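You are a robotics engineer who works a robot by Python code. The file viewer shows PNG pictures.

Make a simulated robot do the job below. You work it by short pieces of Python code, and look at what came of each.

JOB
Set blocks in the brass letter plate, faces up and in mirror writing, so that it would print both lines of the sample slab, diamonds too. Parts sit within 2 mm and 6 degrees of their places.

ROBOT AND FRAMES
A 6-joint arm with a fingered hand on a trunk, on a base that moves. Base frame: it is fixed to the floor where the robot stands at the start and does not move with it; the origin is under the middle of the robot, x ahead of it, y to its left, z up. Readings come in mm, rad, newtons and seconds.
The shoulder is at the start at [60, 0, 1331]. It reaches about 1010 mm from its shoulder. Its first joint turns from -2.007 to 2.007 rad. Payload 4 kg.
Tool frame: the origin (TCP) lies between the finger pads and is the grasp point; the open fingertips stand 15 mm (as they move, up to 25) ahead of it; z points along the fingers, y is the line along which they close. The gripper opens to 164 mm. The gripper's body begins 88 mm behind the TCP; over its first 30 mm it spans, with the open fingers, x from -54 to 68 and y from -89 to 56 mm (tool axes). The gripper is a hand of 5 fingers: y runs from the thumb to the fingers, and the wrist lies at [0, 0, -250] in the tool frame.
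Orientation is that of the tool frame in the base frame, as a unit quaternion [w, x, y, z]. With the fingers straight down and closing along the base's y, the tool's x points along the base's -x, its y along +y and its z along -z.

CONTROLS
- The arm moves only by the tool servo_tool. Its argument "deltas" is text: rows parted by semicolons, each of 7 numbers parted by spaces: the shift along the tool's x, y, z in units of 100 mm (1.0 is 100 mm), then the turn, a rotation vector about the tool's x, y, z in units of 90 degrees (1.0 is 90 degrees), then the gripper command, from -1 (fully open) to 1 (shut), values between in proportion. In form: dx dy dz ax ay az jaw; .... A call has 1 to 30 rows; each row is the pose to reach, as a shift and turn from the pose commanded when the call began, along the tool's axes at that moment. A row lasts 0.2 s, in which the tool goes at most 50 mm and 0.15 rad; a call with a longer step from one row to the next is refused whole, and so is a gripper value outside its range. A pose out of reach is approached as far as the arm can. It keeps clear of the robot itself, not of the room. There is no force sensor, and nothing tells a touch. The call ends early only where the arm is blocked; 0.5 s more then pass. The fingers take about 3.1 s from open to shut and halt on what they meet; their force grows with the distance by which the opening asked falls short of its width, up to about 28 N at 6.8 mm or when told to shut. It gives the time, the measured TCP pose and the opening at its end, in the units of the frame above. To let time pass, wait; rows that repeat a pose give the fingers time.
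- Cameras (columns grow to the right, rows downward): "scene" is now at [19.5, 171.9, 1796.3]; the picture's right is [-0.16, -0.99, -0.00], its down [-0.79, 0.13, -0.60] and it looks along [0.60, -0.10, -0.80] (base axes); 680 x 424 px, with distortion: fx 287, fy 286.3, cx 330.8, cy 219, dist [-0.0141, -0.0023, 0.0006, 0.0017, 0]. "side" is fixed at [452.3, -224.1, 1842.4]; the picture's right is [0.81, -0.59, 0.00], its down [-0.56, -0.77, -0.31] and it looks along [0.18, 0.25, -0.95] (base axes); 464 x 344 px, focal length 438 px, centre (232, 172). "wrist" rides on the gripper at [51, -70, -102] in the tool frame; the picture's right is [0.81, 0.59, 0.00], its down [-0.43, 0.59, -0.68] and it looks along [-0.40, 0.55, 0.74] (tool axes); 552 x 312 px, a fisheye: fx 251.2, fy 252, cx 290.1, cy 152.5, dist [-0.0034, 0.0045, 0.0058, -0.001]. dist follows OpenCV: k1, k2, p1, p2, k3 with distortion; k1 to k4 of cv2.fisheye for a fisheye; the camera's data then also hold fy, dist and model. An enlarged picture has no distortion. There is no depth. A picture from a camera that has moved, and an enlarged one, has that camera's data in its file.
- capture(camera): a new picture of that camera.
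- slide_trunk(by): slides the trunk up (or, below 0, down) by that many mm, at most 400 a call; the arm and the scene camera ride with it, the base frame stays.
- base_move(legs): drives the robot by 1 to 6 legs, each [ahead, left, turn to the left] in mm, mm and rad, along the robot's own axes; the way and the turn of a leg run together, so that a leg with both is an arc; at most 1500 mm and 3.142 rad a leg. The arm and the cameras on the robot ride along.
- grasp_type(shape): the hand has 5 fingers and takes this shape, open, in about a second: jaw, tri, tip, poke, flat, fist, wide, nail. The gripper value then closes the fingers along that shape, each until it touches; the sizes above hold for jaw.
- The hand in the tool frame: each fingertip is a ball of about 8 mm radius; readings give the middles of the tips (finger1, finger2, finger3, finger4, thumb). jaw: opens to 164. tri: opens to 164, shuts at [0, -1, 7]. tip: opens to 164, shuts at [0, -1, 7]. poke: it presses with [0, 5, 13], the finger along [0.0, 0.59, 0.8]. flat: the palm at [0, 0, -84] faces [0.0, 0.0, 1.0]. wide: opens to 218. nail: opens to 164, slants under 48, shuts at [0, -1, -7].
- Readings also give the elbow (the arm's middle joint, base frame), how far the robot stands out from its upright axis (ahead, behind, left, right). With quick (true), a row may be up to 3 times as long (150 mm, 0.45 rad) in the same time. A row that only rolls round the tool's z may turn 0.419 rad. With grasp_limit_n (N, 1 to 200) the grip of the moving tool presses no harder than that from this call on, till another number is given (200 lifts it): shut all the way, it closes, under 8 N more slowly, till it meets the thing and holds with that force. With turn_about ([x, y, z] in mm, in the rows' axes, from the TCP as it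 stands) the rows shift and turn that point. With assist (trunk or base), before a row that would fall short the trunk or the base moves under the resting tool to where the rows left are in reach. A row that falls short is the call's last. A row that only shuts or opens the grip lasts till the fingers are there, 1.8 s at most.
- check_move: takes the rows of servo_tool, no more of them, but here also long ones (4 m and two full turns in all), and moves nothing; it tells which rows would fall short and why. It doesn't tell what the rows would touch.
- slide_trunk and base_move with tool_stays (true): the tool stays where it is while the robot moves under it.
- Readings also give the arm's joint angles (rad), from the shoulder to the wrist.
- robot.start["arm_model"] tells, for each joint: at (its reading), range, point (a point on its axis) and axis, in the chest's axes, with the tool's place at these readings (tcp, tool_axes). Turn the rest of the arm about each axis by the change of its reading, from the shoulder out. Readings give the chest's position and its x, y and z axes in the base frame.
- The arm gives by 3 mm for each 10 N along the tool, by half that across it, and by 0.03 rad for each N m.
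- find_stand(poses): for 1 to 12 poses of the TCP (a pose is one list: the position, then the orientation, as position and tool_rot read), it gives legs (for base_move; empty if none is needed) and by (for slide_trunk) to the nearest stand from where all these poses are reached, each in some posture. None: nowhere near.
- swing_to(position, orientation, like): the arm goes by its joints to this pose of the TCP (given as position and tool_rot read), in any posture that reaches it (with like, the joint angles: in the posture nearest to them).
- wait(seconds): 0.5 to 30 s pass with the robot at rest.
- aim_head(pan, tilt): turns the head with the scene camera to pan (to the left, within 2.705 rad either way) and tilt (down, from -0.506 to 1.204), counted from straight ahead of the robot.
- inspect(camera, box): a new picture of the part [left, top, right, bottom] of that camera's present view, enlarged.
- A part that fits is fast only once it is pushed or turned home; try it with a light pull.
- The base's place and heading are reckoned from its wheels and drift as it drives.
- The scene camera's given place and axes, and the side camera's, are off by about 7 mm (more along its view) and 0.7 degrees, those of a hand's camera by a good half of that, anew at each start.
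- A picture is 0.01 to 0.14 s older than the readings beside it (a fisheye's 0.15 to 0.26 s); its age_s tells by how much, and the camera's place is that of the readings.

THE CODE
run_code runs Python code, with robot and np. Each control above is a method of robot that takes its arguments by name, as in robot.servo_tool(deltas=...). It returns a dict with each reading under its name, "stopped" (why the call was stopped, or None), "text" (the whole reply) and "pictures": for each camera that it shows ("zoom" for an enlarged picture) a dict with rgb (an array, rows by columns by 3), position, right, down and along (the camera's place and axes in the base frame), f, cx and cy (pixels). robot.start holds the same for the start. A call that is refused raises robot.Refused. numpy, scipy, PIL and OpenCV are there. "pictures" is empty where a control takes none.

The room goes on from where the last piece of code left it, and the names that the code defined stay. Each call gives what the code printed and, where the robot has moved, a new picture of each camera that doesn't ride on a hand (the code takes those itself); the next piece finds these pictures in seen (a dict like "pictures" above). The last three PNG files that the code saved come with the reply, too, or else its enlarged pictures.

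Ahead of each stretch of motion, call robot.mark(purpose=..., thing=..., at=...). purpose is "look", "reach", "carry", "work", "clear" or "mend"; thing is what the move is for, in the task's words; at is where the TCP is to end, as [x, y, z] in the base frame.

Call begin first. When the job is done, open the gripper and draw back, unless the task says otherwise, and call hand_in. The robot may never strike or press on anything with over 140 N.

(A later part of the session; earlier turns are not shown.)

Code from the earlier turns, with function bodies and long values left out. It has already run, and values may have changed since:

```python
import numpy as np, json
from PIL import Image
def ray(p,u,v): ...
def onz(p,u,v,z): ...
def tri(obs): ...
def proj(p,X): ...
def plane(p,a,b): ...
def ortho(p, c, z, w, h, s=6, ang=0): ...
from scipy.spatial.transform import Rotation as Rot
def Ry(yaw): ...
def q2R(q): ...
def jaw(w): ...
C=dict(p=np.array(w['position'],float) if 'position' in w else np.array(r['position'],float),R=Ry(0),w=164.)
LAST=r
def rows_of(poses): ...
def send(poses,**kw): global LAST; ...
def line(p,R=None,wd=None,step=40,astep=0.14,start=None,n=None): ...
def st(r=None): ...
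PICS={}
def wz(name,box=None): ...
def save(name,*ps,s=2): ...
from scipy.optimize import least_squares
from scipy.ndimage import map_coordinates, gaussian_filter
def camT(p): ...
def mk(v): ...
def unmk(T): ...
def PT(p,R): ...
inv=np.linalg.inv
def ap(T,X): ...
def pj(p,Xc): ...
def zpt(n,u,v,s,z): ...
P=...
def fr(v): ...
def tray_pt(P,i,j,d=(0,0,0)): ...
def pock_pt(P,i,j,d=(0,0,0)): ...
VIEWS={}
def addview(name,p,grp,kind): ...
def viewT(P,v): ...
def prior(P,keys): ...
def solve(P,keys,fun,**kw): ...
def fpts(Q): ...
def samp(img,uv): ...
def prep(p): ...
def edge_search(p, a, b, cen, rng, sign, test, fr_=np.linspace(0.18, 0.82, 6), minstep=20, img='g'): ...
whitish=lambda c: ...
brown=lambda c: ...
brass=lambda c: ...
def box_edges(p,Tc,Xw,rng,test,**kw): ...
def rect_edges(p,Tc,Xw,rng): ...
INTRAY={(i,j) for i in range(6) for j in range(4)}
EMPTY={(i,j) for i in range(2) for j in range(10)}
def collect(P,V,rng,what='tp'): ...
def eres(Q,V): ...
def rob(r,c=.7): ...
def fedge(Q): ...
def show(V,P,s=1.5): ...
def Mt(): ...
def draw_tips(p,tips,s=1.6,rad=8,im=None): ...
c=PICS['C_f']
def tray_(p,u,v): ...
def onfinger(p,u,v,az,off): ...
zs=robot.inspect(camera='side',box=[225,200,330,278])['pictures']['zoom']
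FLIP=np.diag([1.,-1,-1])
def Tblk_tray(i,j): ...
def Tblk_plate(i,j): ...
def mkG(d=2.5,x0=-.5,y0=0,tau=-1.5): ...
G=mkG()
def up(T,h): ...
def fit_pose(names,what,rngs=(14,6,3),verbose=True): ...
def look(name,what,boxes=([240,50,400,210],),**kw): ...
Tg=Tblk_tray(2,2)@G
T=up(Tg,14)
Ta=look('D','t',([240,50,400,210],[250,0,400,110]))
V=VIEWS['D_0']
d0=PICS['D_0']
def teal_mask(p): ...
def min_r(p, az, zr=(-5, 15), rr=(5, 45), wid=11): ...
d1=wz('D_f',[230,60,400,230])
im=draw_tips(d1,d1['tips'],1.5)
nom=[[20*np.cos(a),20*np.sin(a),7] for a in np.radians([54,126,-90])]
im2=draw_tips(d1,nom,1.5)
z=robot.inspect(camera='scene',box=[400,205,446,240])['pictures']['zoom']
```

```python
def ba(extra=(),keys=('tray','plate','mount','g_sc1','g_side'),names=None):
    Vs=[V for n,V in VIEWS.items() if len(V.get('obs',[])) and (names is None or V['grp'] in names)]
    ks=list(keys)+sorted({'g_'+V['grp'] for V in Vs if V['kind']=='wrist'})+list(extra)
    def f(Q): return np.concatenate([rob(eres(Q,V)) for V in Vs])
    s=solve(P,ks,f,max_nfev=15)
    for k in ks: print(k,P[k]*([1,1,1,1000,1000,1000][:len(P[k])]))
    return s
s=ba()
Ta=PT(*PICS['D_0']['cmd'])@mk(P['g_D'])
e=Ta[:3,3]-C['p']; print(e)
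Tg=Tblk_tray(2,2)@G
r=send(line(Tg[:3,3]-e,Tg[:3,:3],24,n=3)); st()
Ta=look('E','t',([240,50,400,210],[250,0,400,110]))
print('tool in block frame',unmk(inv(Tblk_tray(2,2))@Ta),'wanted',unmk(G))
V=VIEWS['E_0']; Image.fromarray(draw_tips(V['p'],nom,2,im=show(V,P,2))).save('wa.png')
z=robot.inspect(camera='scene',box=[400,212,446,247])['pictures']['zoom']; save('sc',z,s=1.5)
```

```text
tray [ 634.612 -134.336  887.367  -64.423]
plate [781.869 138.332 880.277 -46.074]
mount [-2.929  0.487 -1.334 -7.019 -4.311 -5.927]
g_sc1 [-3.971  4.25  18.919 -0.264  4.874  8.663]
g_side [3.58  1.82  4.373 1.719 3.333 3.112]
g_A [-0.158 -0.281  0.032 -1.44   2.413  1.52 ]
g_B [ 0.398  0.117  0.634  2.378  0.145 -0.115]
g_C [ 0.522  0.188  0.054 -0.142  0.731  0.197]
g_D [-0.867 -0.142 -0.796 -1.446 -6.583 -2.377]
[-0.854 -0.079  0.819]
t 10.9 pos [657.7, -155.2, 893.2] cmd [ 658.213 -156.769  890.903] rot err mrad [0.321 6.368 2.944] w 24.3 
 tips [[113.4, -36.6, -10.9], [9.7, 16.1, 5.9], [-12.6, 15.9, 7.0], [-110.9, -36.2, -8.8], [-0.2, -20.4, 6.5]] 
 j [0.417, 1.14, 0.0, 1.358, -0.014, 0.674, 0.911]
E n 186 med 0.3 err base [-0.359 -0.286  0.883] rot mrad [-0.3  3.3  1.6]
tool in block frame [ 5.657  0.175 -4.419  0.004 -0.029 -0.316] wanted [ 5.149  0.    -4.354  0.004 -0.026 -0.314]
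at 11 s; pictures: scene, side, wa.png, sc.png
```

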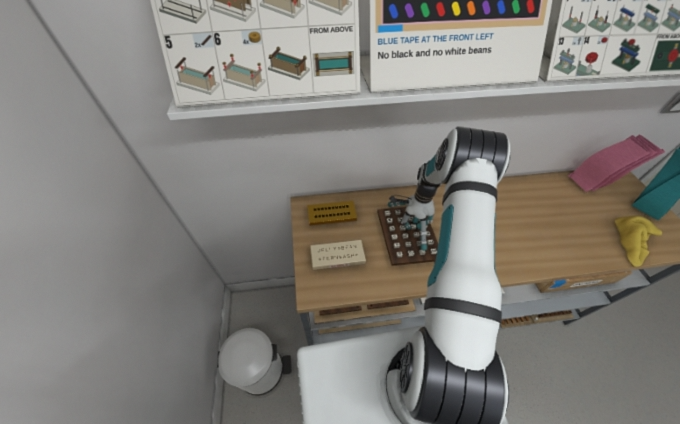

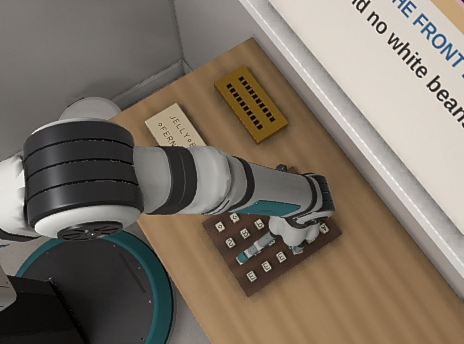

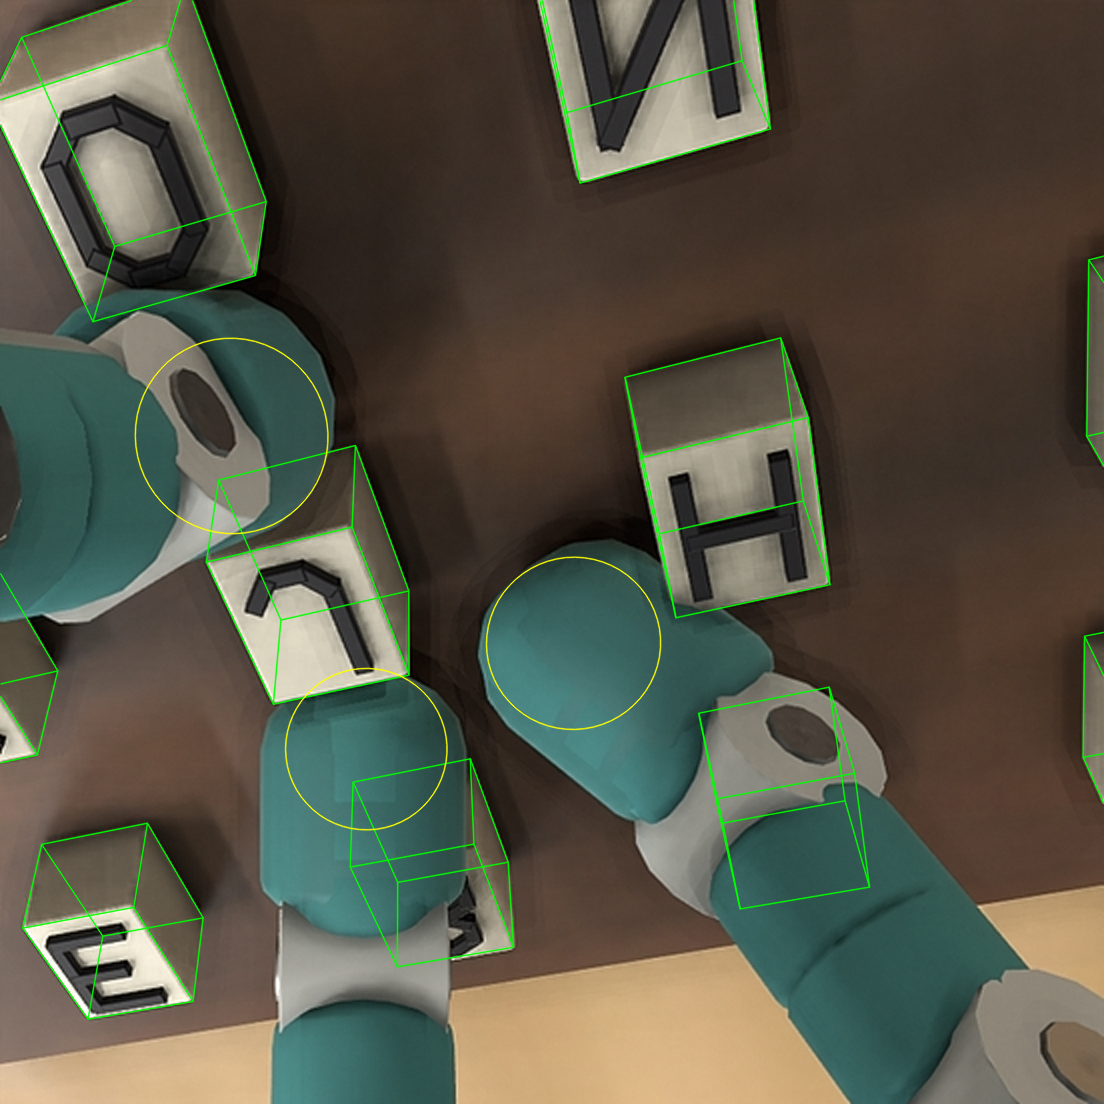

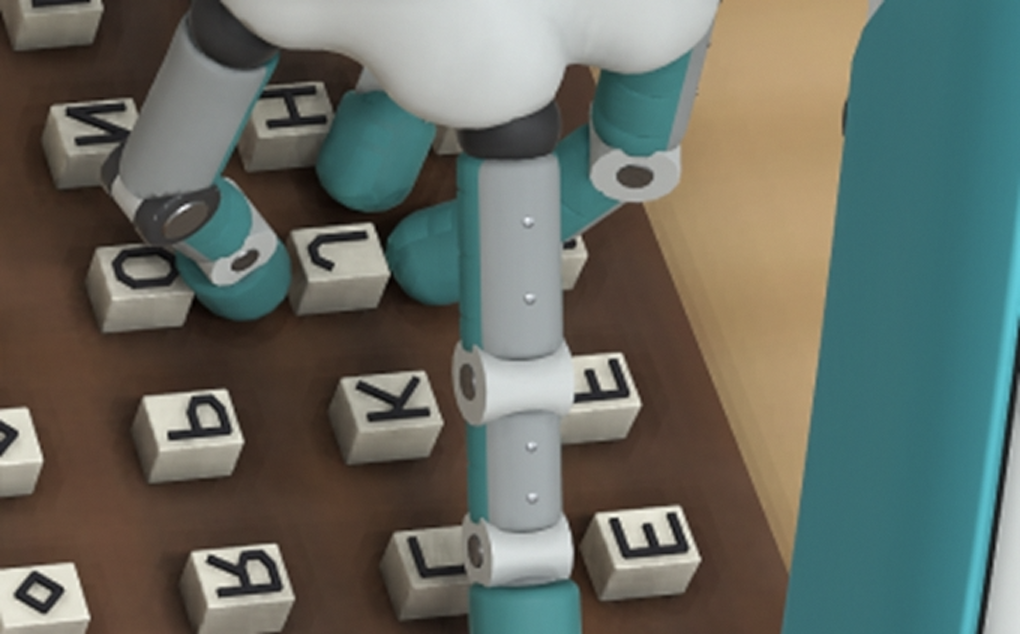

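```python
r=send([(C['p'],C['R'],15)]); st()
Ta=look('F','t',([240,50,400,210],[250,0,400,110]))
print('tool in block frame',unmk(inv(Tblk_tray(2,2))@Ta))
a=wz('F_z',[255,105,335,185])
INTRAY.discard((2,2))
robot.mark(purpose='carry',thing='J block',at=(Tblk_plate(0,0)@G)[:3,3].round(1).tolist())
r=send([(C['p']+[0,0,h],C['R'],15) for h in (4,11,22)]); st()
b=wz('G_z',[255,105,335,185])
Image.fromarray(np.hstack([draw_tips(a,[],1.5),draw_tips(b,[],1.5)])).save('wa.png')
save('wb',wz('G_w',[240,50,400,210]),s=1.5)
z=robot.inspect(camera='scene',box=[400,208,446,243])['pictures']['zoom']; save('sc',z,s=1.5)
```

```text
t 12.0 pos [657.3, -154.9, 892.9] cmd [ 658.213 -156.769  890.903] rot err mrad [2.305 6.617 2.918] w 21.1 
 tips [[101.3, -33.5, -0.7], [5.8, 5.6, 0.6], [-9.3, 14.1, 5.7], [-101.1, -33.2, -0.6], [0.1, -13.6, 3.9]] 
 j [0.417, 1.14, 0.0, 1.358, -0.014, 0.672, 0.911]
F n 212 med 0.36 err base [ 0.197  0.008 -0.076] rot mrad [-1.   2.6  1.6]
tool in block frame [ 6.192 -0.154 -3.46   0.003 -0.029 -0.316]
t 13.1 pos [657.6, -157.2, 913.9] cmd [ 658.213 -156.769  912.903] rot err mrad [0.57  4.384 2.939] w 20.6 
 tips [[89.0, -29.3, 5.4], [5.7, 7.0, 1.5], [-10.5, 13.3, 6.2], [-89.4, -29.6, 4.6], [0.1, -13.6, 3.9]] 
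 j [0.417, 1.089, 0.0, 1.389, -0.014, 0.691, 0.909]
at 13 s; pictures: scene, side, wa.png, wb.png, sc.png
```

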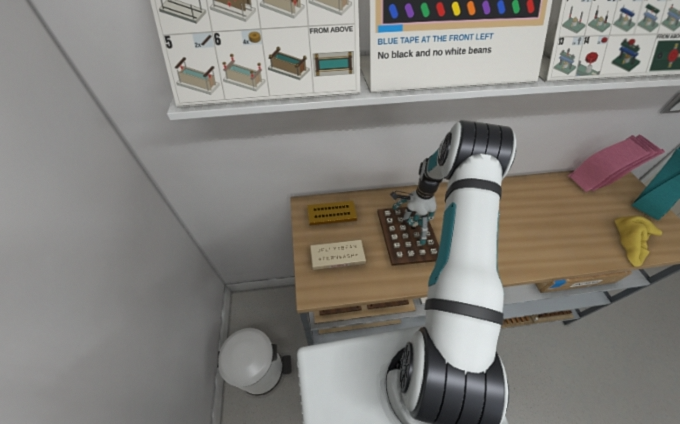

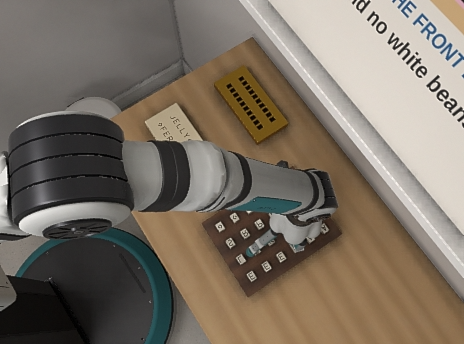

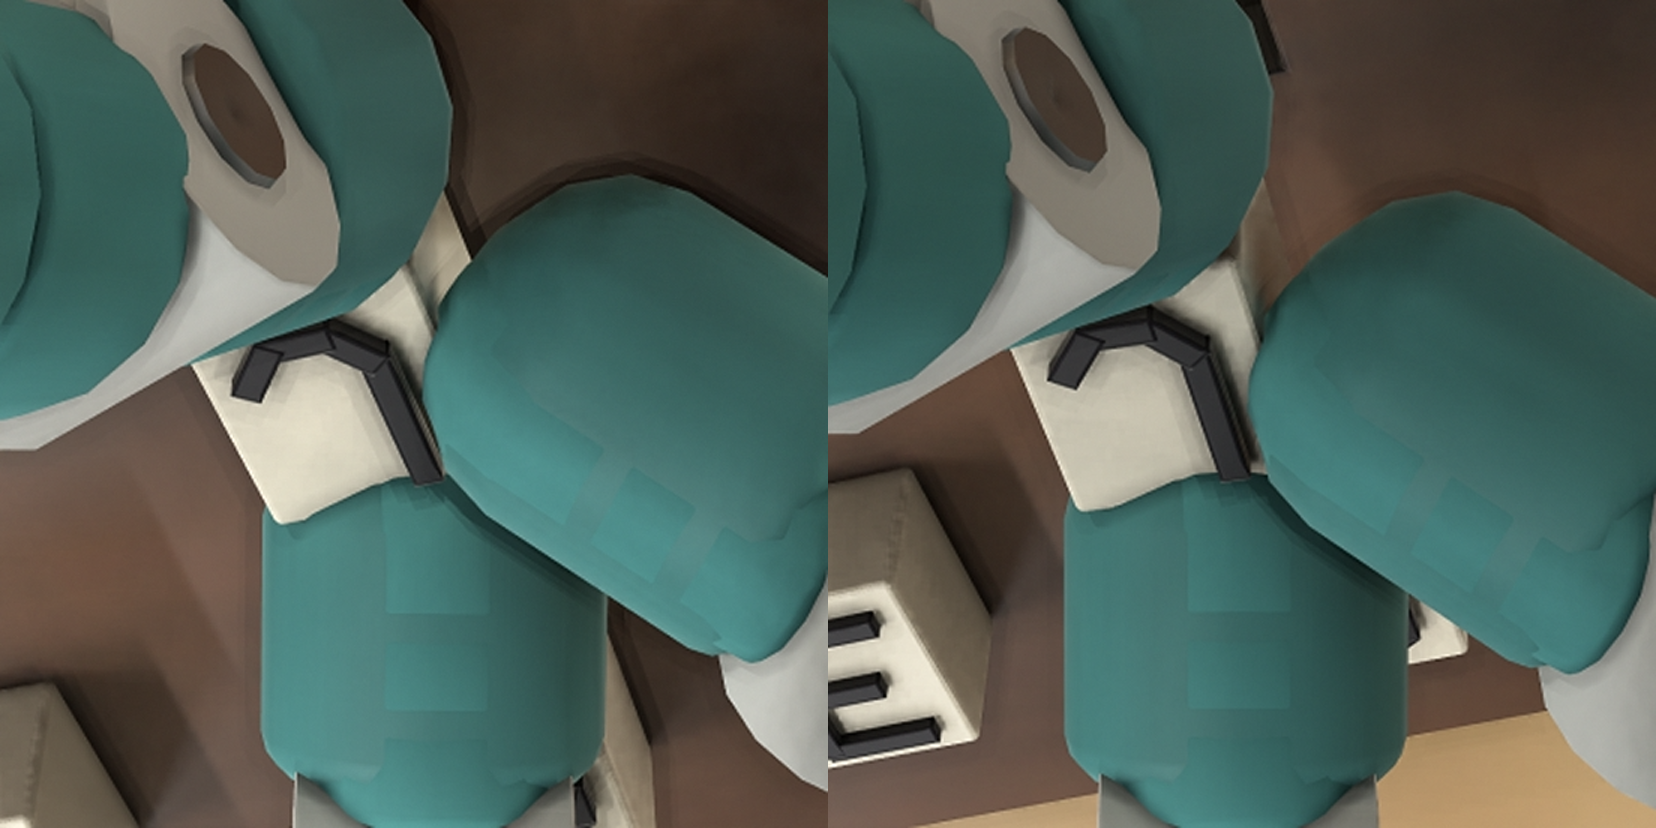

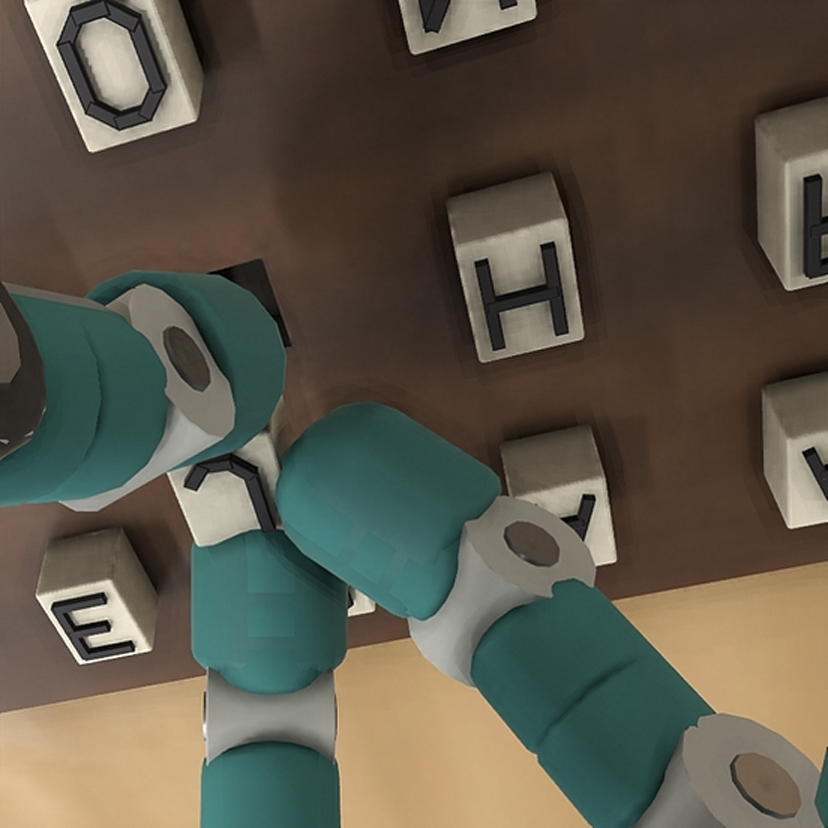

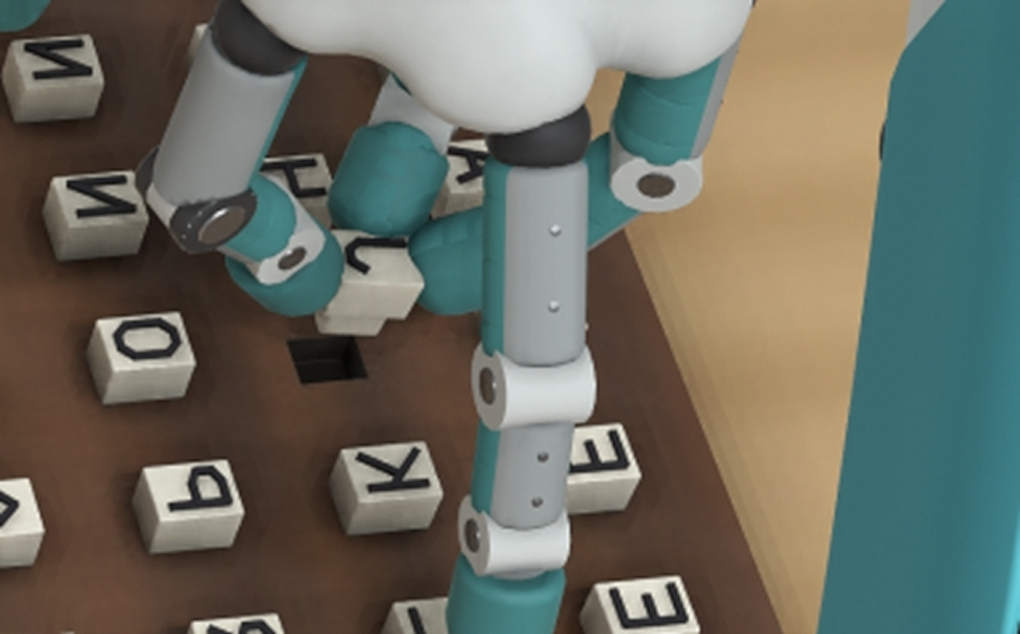

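```python
r=robot.wait(seconds=1.0); LAST=r; st()
b2=wz('G_z2',[255,105,335,185])
Image.fromarray(np.hstack([draw_tips(b,[],1.5),draw_tips(b2,[],1.5)])).save('wa.png')
save('wb',wz('G_all'),s=2)
z=robot.inspect(camera='scene',box=[380,190,460,260])['pictures']['zoom']; save('sc',z,s=1.5)
```

```text
t 14.1 pos [657.5, -157.1, 913.5] cmd [ 658.213 -156.769  912.903] rot err mrad [0.321 6.368 2.944] w 19.7 
 tips [[89.0, -29.3, 5.4], [3.3, 6.6, 1.9], [-10.2, 13.2, 6.4], [-89.4, -29.6, 4.6], [-0.1, -14.2, 4.3]] 
 j [0.417, 1.089, 0.0, 1.388, -0.014, 0.691, 0.911]
at 14 s; pictures: scene, side, wa.png, wb.png, sc.png
```

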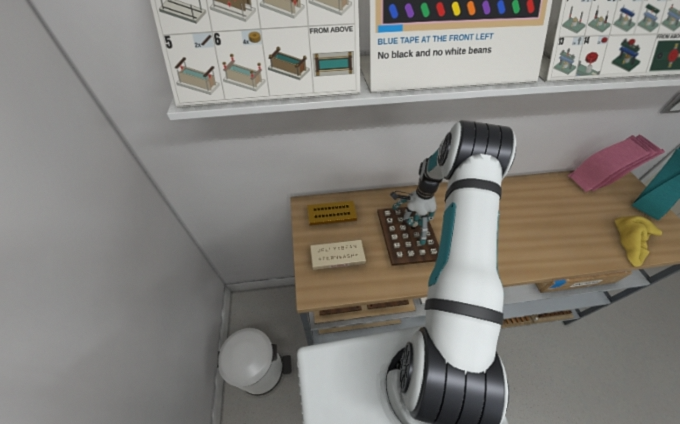

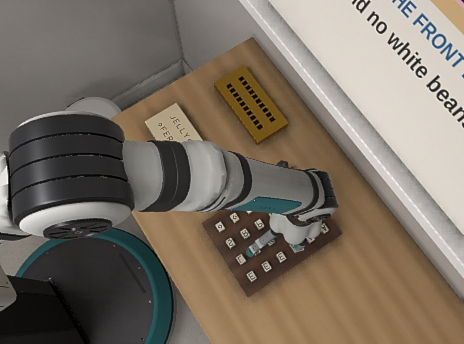

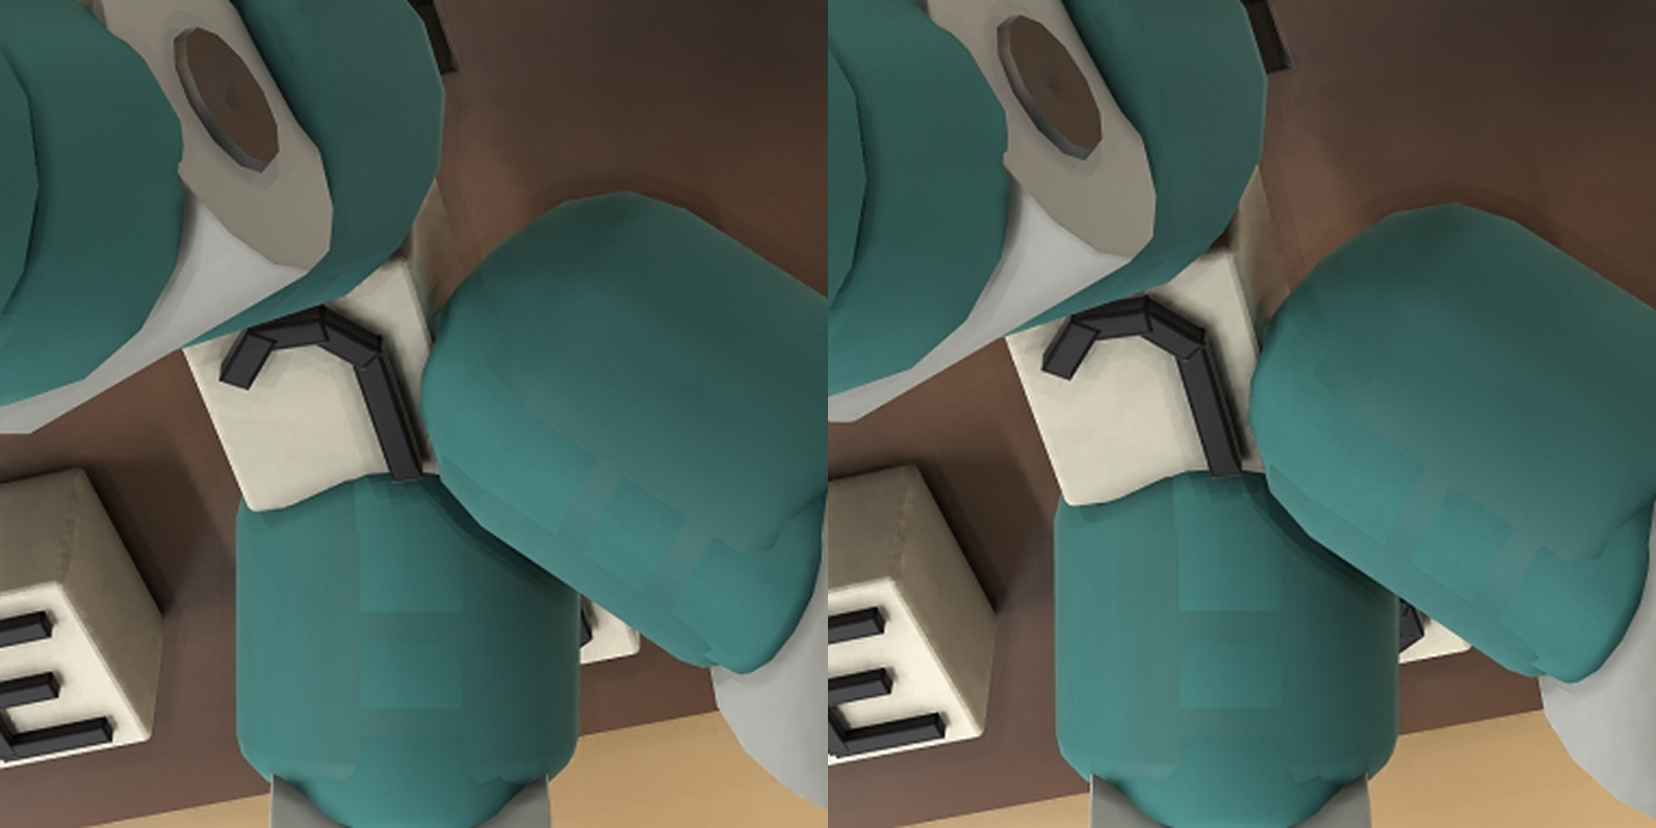

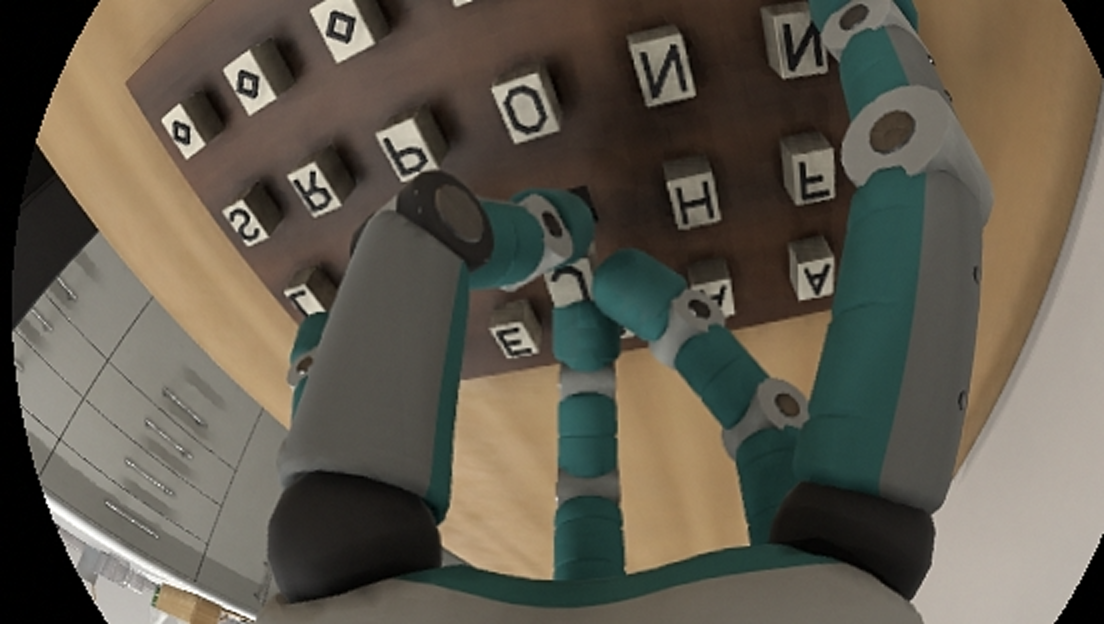

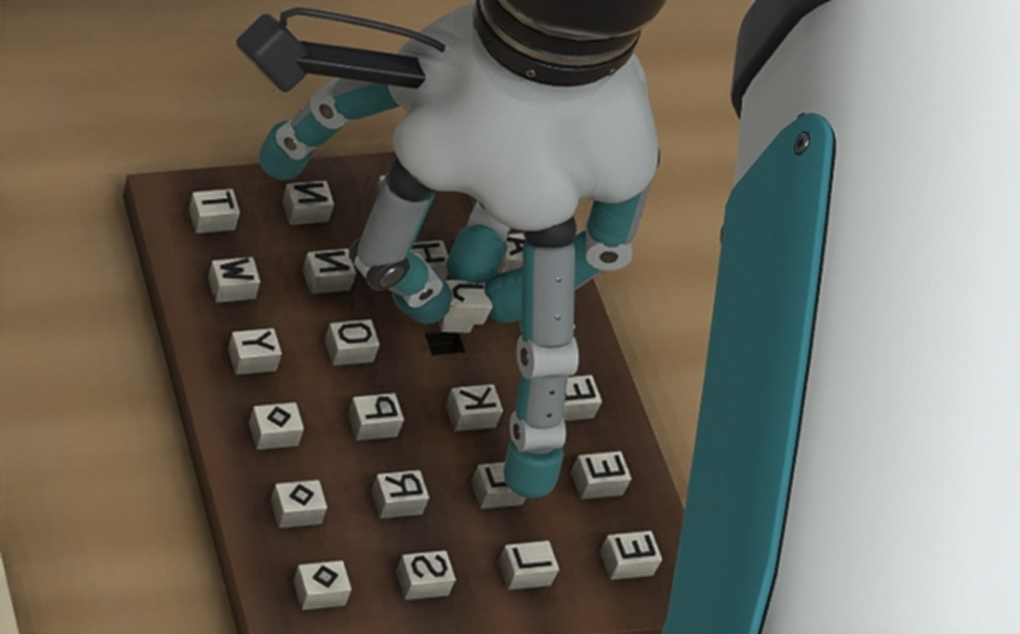

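```python
def sz(name,box,cam='scene'):
    p=dict(robot.inspect(camera=cam,box=[int(x) for x in box])['pictures']['zoom']); PICS[name]=p; return p
def slook(name,what,boxes,cam='scene'):
    ns=[]
    for k,b in enumerate(boxes):
        n=name+'_%d'%k; addview(n,sz(n,b,cam),name,'fix'); ns.append(n); VIEWS[n]['intray']=set(INTRAY);VIEWS[n]['empty']=set(EMPTY)
    Vs=[VIEWS[n] for n in ns]; key='g_'+name; base=P['g_sc1' if cam=='scene' else 'g_side']; P[key]=base.copy()
    # coarse image shift first
    best=None
    for rng in (16,8,4,3):
        for V in Vs[:1] if rng>10 else Vs: collect(P,V,rng,what)
        def f(x):
            Q=dict(P);Q[key]=x
            return np.r_[np.concatenate([rob(eres(Q,V),max(.7,rng/4)) for V in Vs if len(V.get('obs',[]))]),(x-base)/[3,3,3,.004,.004,.004]]
        P[key]=least_squares(f,P[key],x_scale='jac').x
    r_=np.concatenate([eres(P,V) for V in Vs if len(V['obs'])]); print(name,len(r_),np.median(np.abs(r_)),P[key])
    for n in ns: VIEWS[n]['skip']=True
    return Vs
Vs=slook('sG','t',[[360,195,460,265],[400,212,432,234]])
Ta=look('G','t',([240,50,400,210],[250,0,400,110]))
save('sc',Vs[1]['p'],s=2)
Image.fromarray(show(Vs[0],P)).save('wb.png')
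save('sd',sz('sdG',[245,205,325,265],'side'),s=2)
```

```text
sG 603 0.1328508227540274 [-2.763  2.672 17.894 -0.002  0.004  0.009]
G n 242 med 0.28 err base [ 0.181 -0.223 -0.175] rot mrad [-0.8  3.6  2.4]
at 14 s; pictures: sc.png, wb.png, sd.png
```

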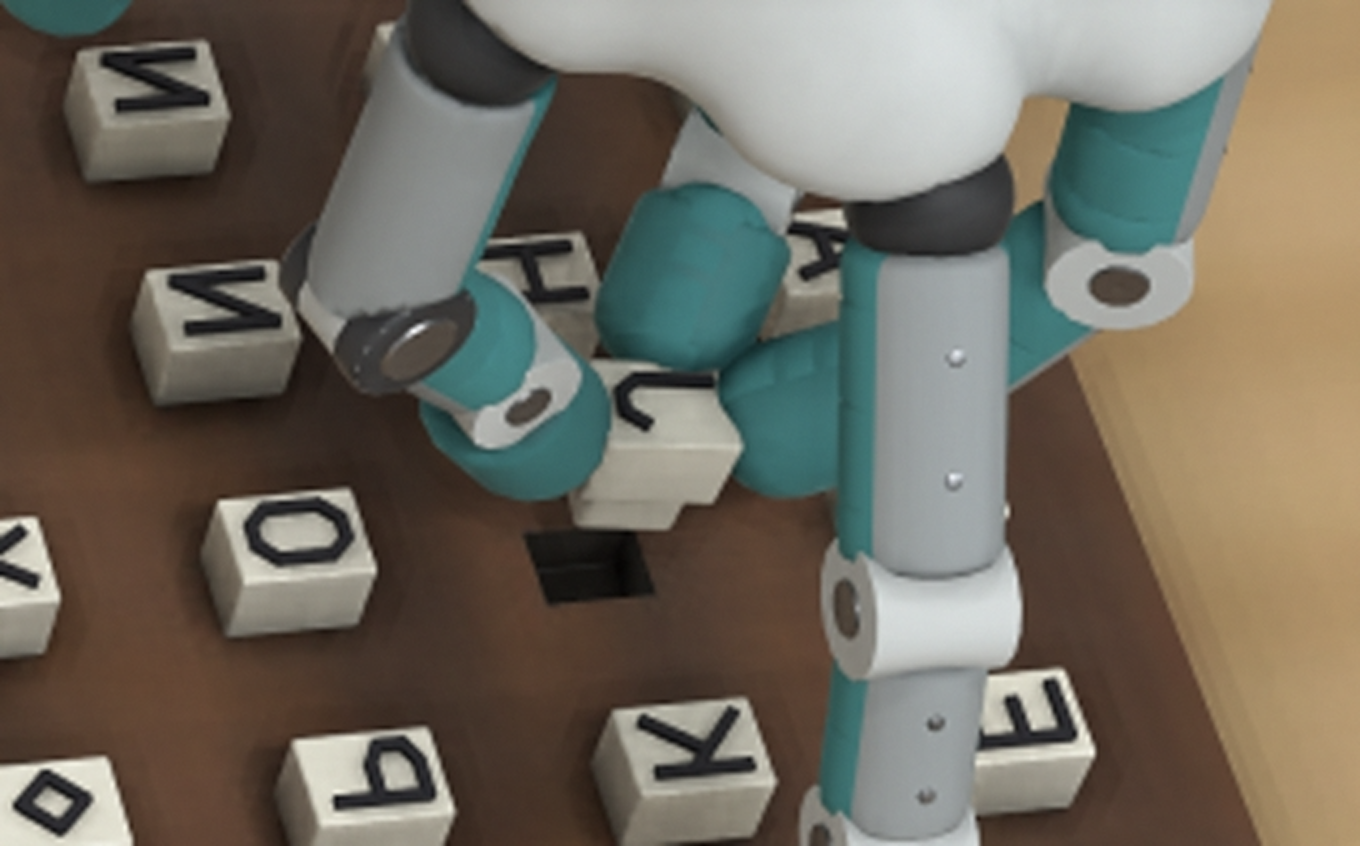

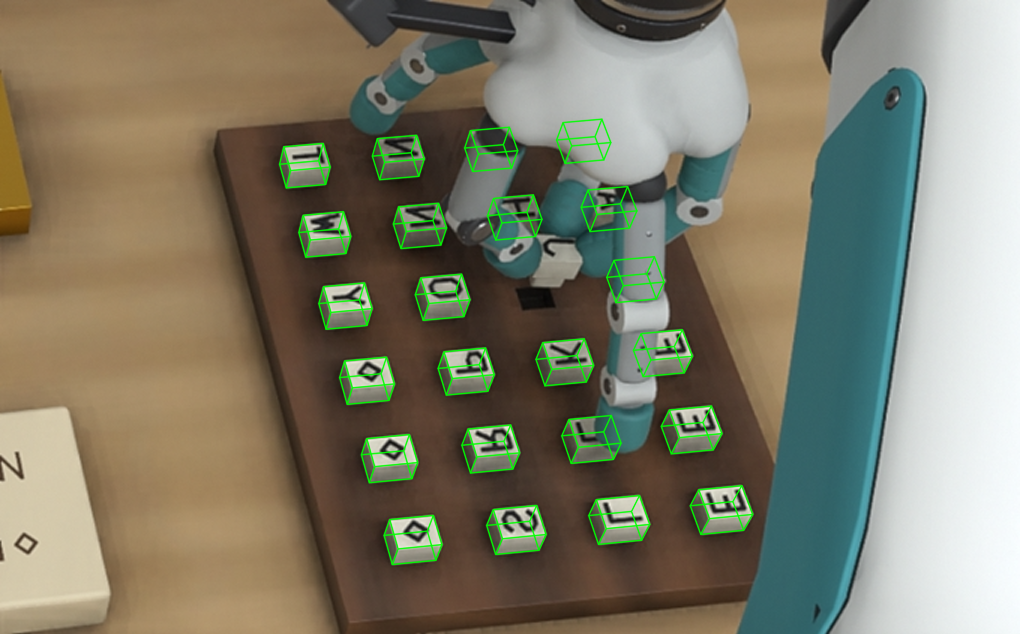

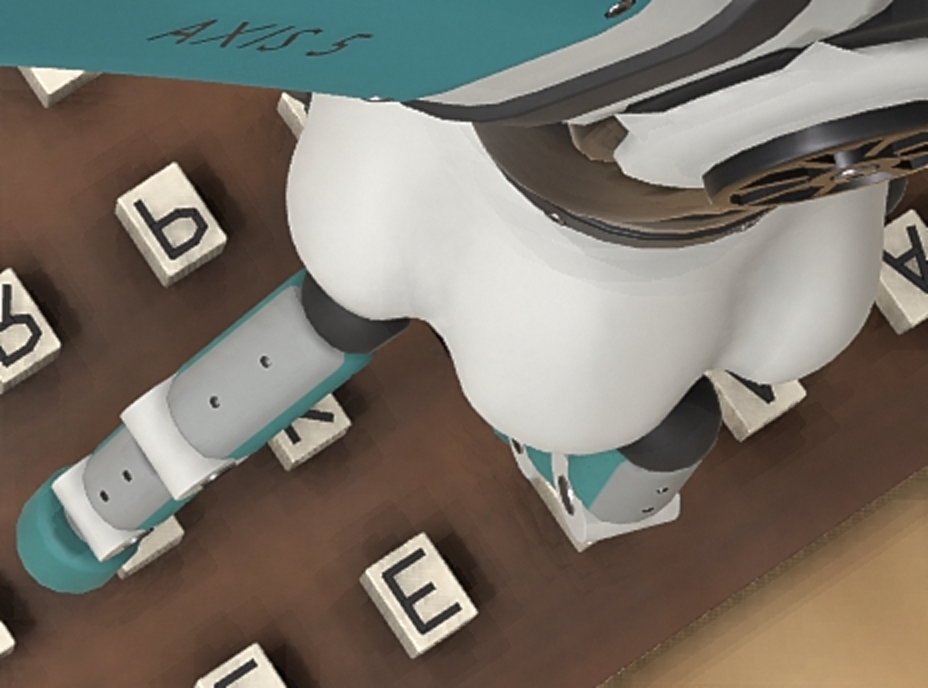

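```python
bw,bl,bh=P['blk']
addview('G_z2',PICS['G_z2'],'G','wrist')
Ttool=PT(*PICS['G_0']['cmd'])@mk(P['g_G'])
Tw=viewT(P,VIEWS['G_z2']); Ts=viewT(P,VIEWS['sG_1'])
# letter points from the picture with the block still in the tray
TE=viewT(P,VIEWS['E_0']); TB=Tblk_tray(2,2)
def back(p,Tc,u,v,Tb,z=0):
    T=inv(Tb)@Tc; d=T[:3,:3]@np.array([(u+.5-p['cx'])/p['f'],(v+.5-p['cy'])/p['f'],1]); return T[:3,3]+d*(z-T[2,3])/d[2]
def pix(u,v,s,ox=0): return (np.array([u-ox,v])+.5)/s-.5
Lp=[back(PICS['E_0'],TE,*pix(*uv,2),TB,-1) for uv in [(365,672),(252,614)]]; print(Lp)
def fitb(x,ret=False):
    Tb=Ttool@inv(G)@mk(x[:6]); pw,pl,ph=10.2,x[6],x[7]; r=[]
    def pr(p,Tc,X): return pj(p,ap(inv(Tc)@Tb,X))
    pw_,ps_=PICS['G_z2'],PICS['sG_1']
    def on(p,Tc,A,B,q):
        a,b=pr(p,Tc,A),pr(p,Tc,B);t=(b-a)/np.linalg.norm(b-a);return t[0]*(q-a)[1]-t[1]*(q-a)[0]
    r+=list(pr(pw_,Tw,[-bw/2,bl/2,0])-pix(1066,508,1.5,828)); r+=list(pr(pw_,Tw,[bw/2,-bl/2,0])-pix(1232,249,1.5,828))
    r+=[on(pw_,Tw,[-bw/2,-bl/2,0],[-bw/2,bl/2,0],pix(1004,338,1.5,828)),on(pw_,Tw,[bw/2,-bl/2,0],[bw/2,bl/2,0],pix(1262,335,1.5,828))]
    r+=list(pr(pw_,Tw,Lp[0])-pix(1226,478,1.5,828)); r+=list(pr(pw_,Tw,Lp[1])-pix(1055,375,1.5,828))
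    r+=list(pr(ps_,Ts,[-bw/2,bl/2,0])-pix(743,440,2)); r+=list(pr(ps_,Ts,[-bw/2,bl/2,bh])-pix(715,505,2))
    r+=[on(ps_,Ts,[-bw/2,-bl/2,bh],[-bw/2,bl/2,bh],pix(600,498,2))]
    r+=list(pr(ps_,Ts,[-pw/2,pl/2,bh+ph])-pix(670,531,2)); r+=list(pr(ps_,Ts,[-pw/2,-pl/2,bh+ph])-pix(575,526,2))
    return np.array(r)
s=least_squares(fitb,[0,0,0,0,0,0,13,8]); print(s.x[:3],np.degrees(s.x[3:6]),s.x[6:],s.fun.round(1))
Tb=Ttool@inv(G)@mk(s.x[:6]); print('tips in block',ap(inv(Tb)@Ttool,np.array(LAST['fingertips'])))
print('tray hole',[back(PICS['sG_1'],Ts,*pix(*uv,2),TB,bh) for uv in [(524,533),(635,529),(655,595),(548,605)]])
```

```text
[array([ 3.168,  6.548, -1.   ]), array([-4.465, -2.875, -1.   ])]
[-1.379  1.323 -2.598] [3.601 0.152 6.186] [12.593  8.981] [ 0.5  1.8  2.4  0.7  0.2 -2.7  0.7 -2.5 -1.2 -0.6 -0.5  2.1 -0.9 -2.1  0.5  0.6 -0.2  0.6  0.7]
tips in block [[ 75.369 -64.713   9.65 ]
 [ 12.011   2.668   0.102]
 [  2.29   14.474   3.59 ]
 [-87.419   7.63   -0.037]
 [  0.33  -14.737   3.357]]
tray hole [array([ 5.31 , -7.42 , 12.392]), array([ 4.343,  7.369, 12.392]), array([-6.351,  6.976, 12.392]), array([-6.383, -7.471, 12.392])]
at 14 s; pictures: none, as the robot has not moved
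```

```python
H=inv(G)@mk(s.x[:6])
r=send([(C['p']+[0,0,h],C['R'],15) for h in (5,10,14)],grasp_limit_n=6); st()
b3=wz('H_z',[255,105,335,185])
import time
time.sleep(1.0)
b4=wz('H_z2',[255,105,335,185])
Image.fromarray(np.hstack([draw_tips(b3,[],1.5),draw_tips(b4,[],1.5)])).save('wa.png')
Vs=slook('sH','t',[[360,195,460,265],[402,210,434,232]])
save('sc',Vs[1]['p'],s=2)
```

```text
t 15.2 pos [657.9, -156.7, 927.1] cmd [ 658.213 -156.769  926.903] rot err mrad [0.321 6.368 2.944] w 19.6 
 tips [[90.8, -29.3, 5.0], [6.9, 10.1, 4.5], [-8.3, 11.9, 5.2], [-90.6, -28.8, 4.5], [0.7, -16.6, 6.3]] 
 j [0.419, 1.058, 0.0, 1.407, -0.014, 0.705, 0.909]
sH 601 0.13483623392390623 [-3.517  3.087 18.055 -0.002  0.005  0.008]
at 15 s; pictures: scene, side, wa.png, sc.png
```

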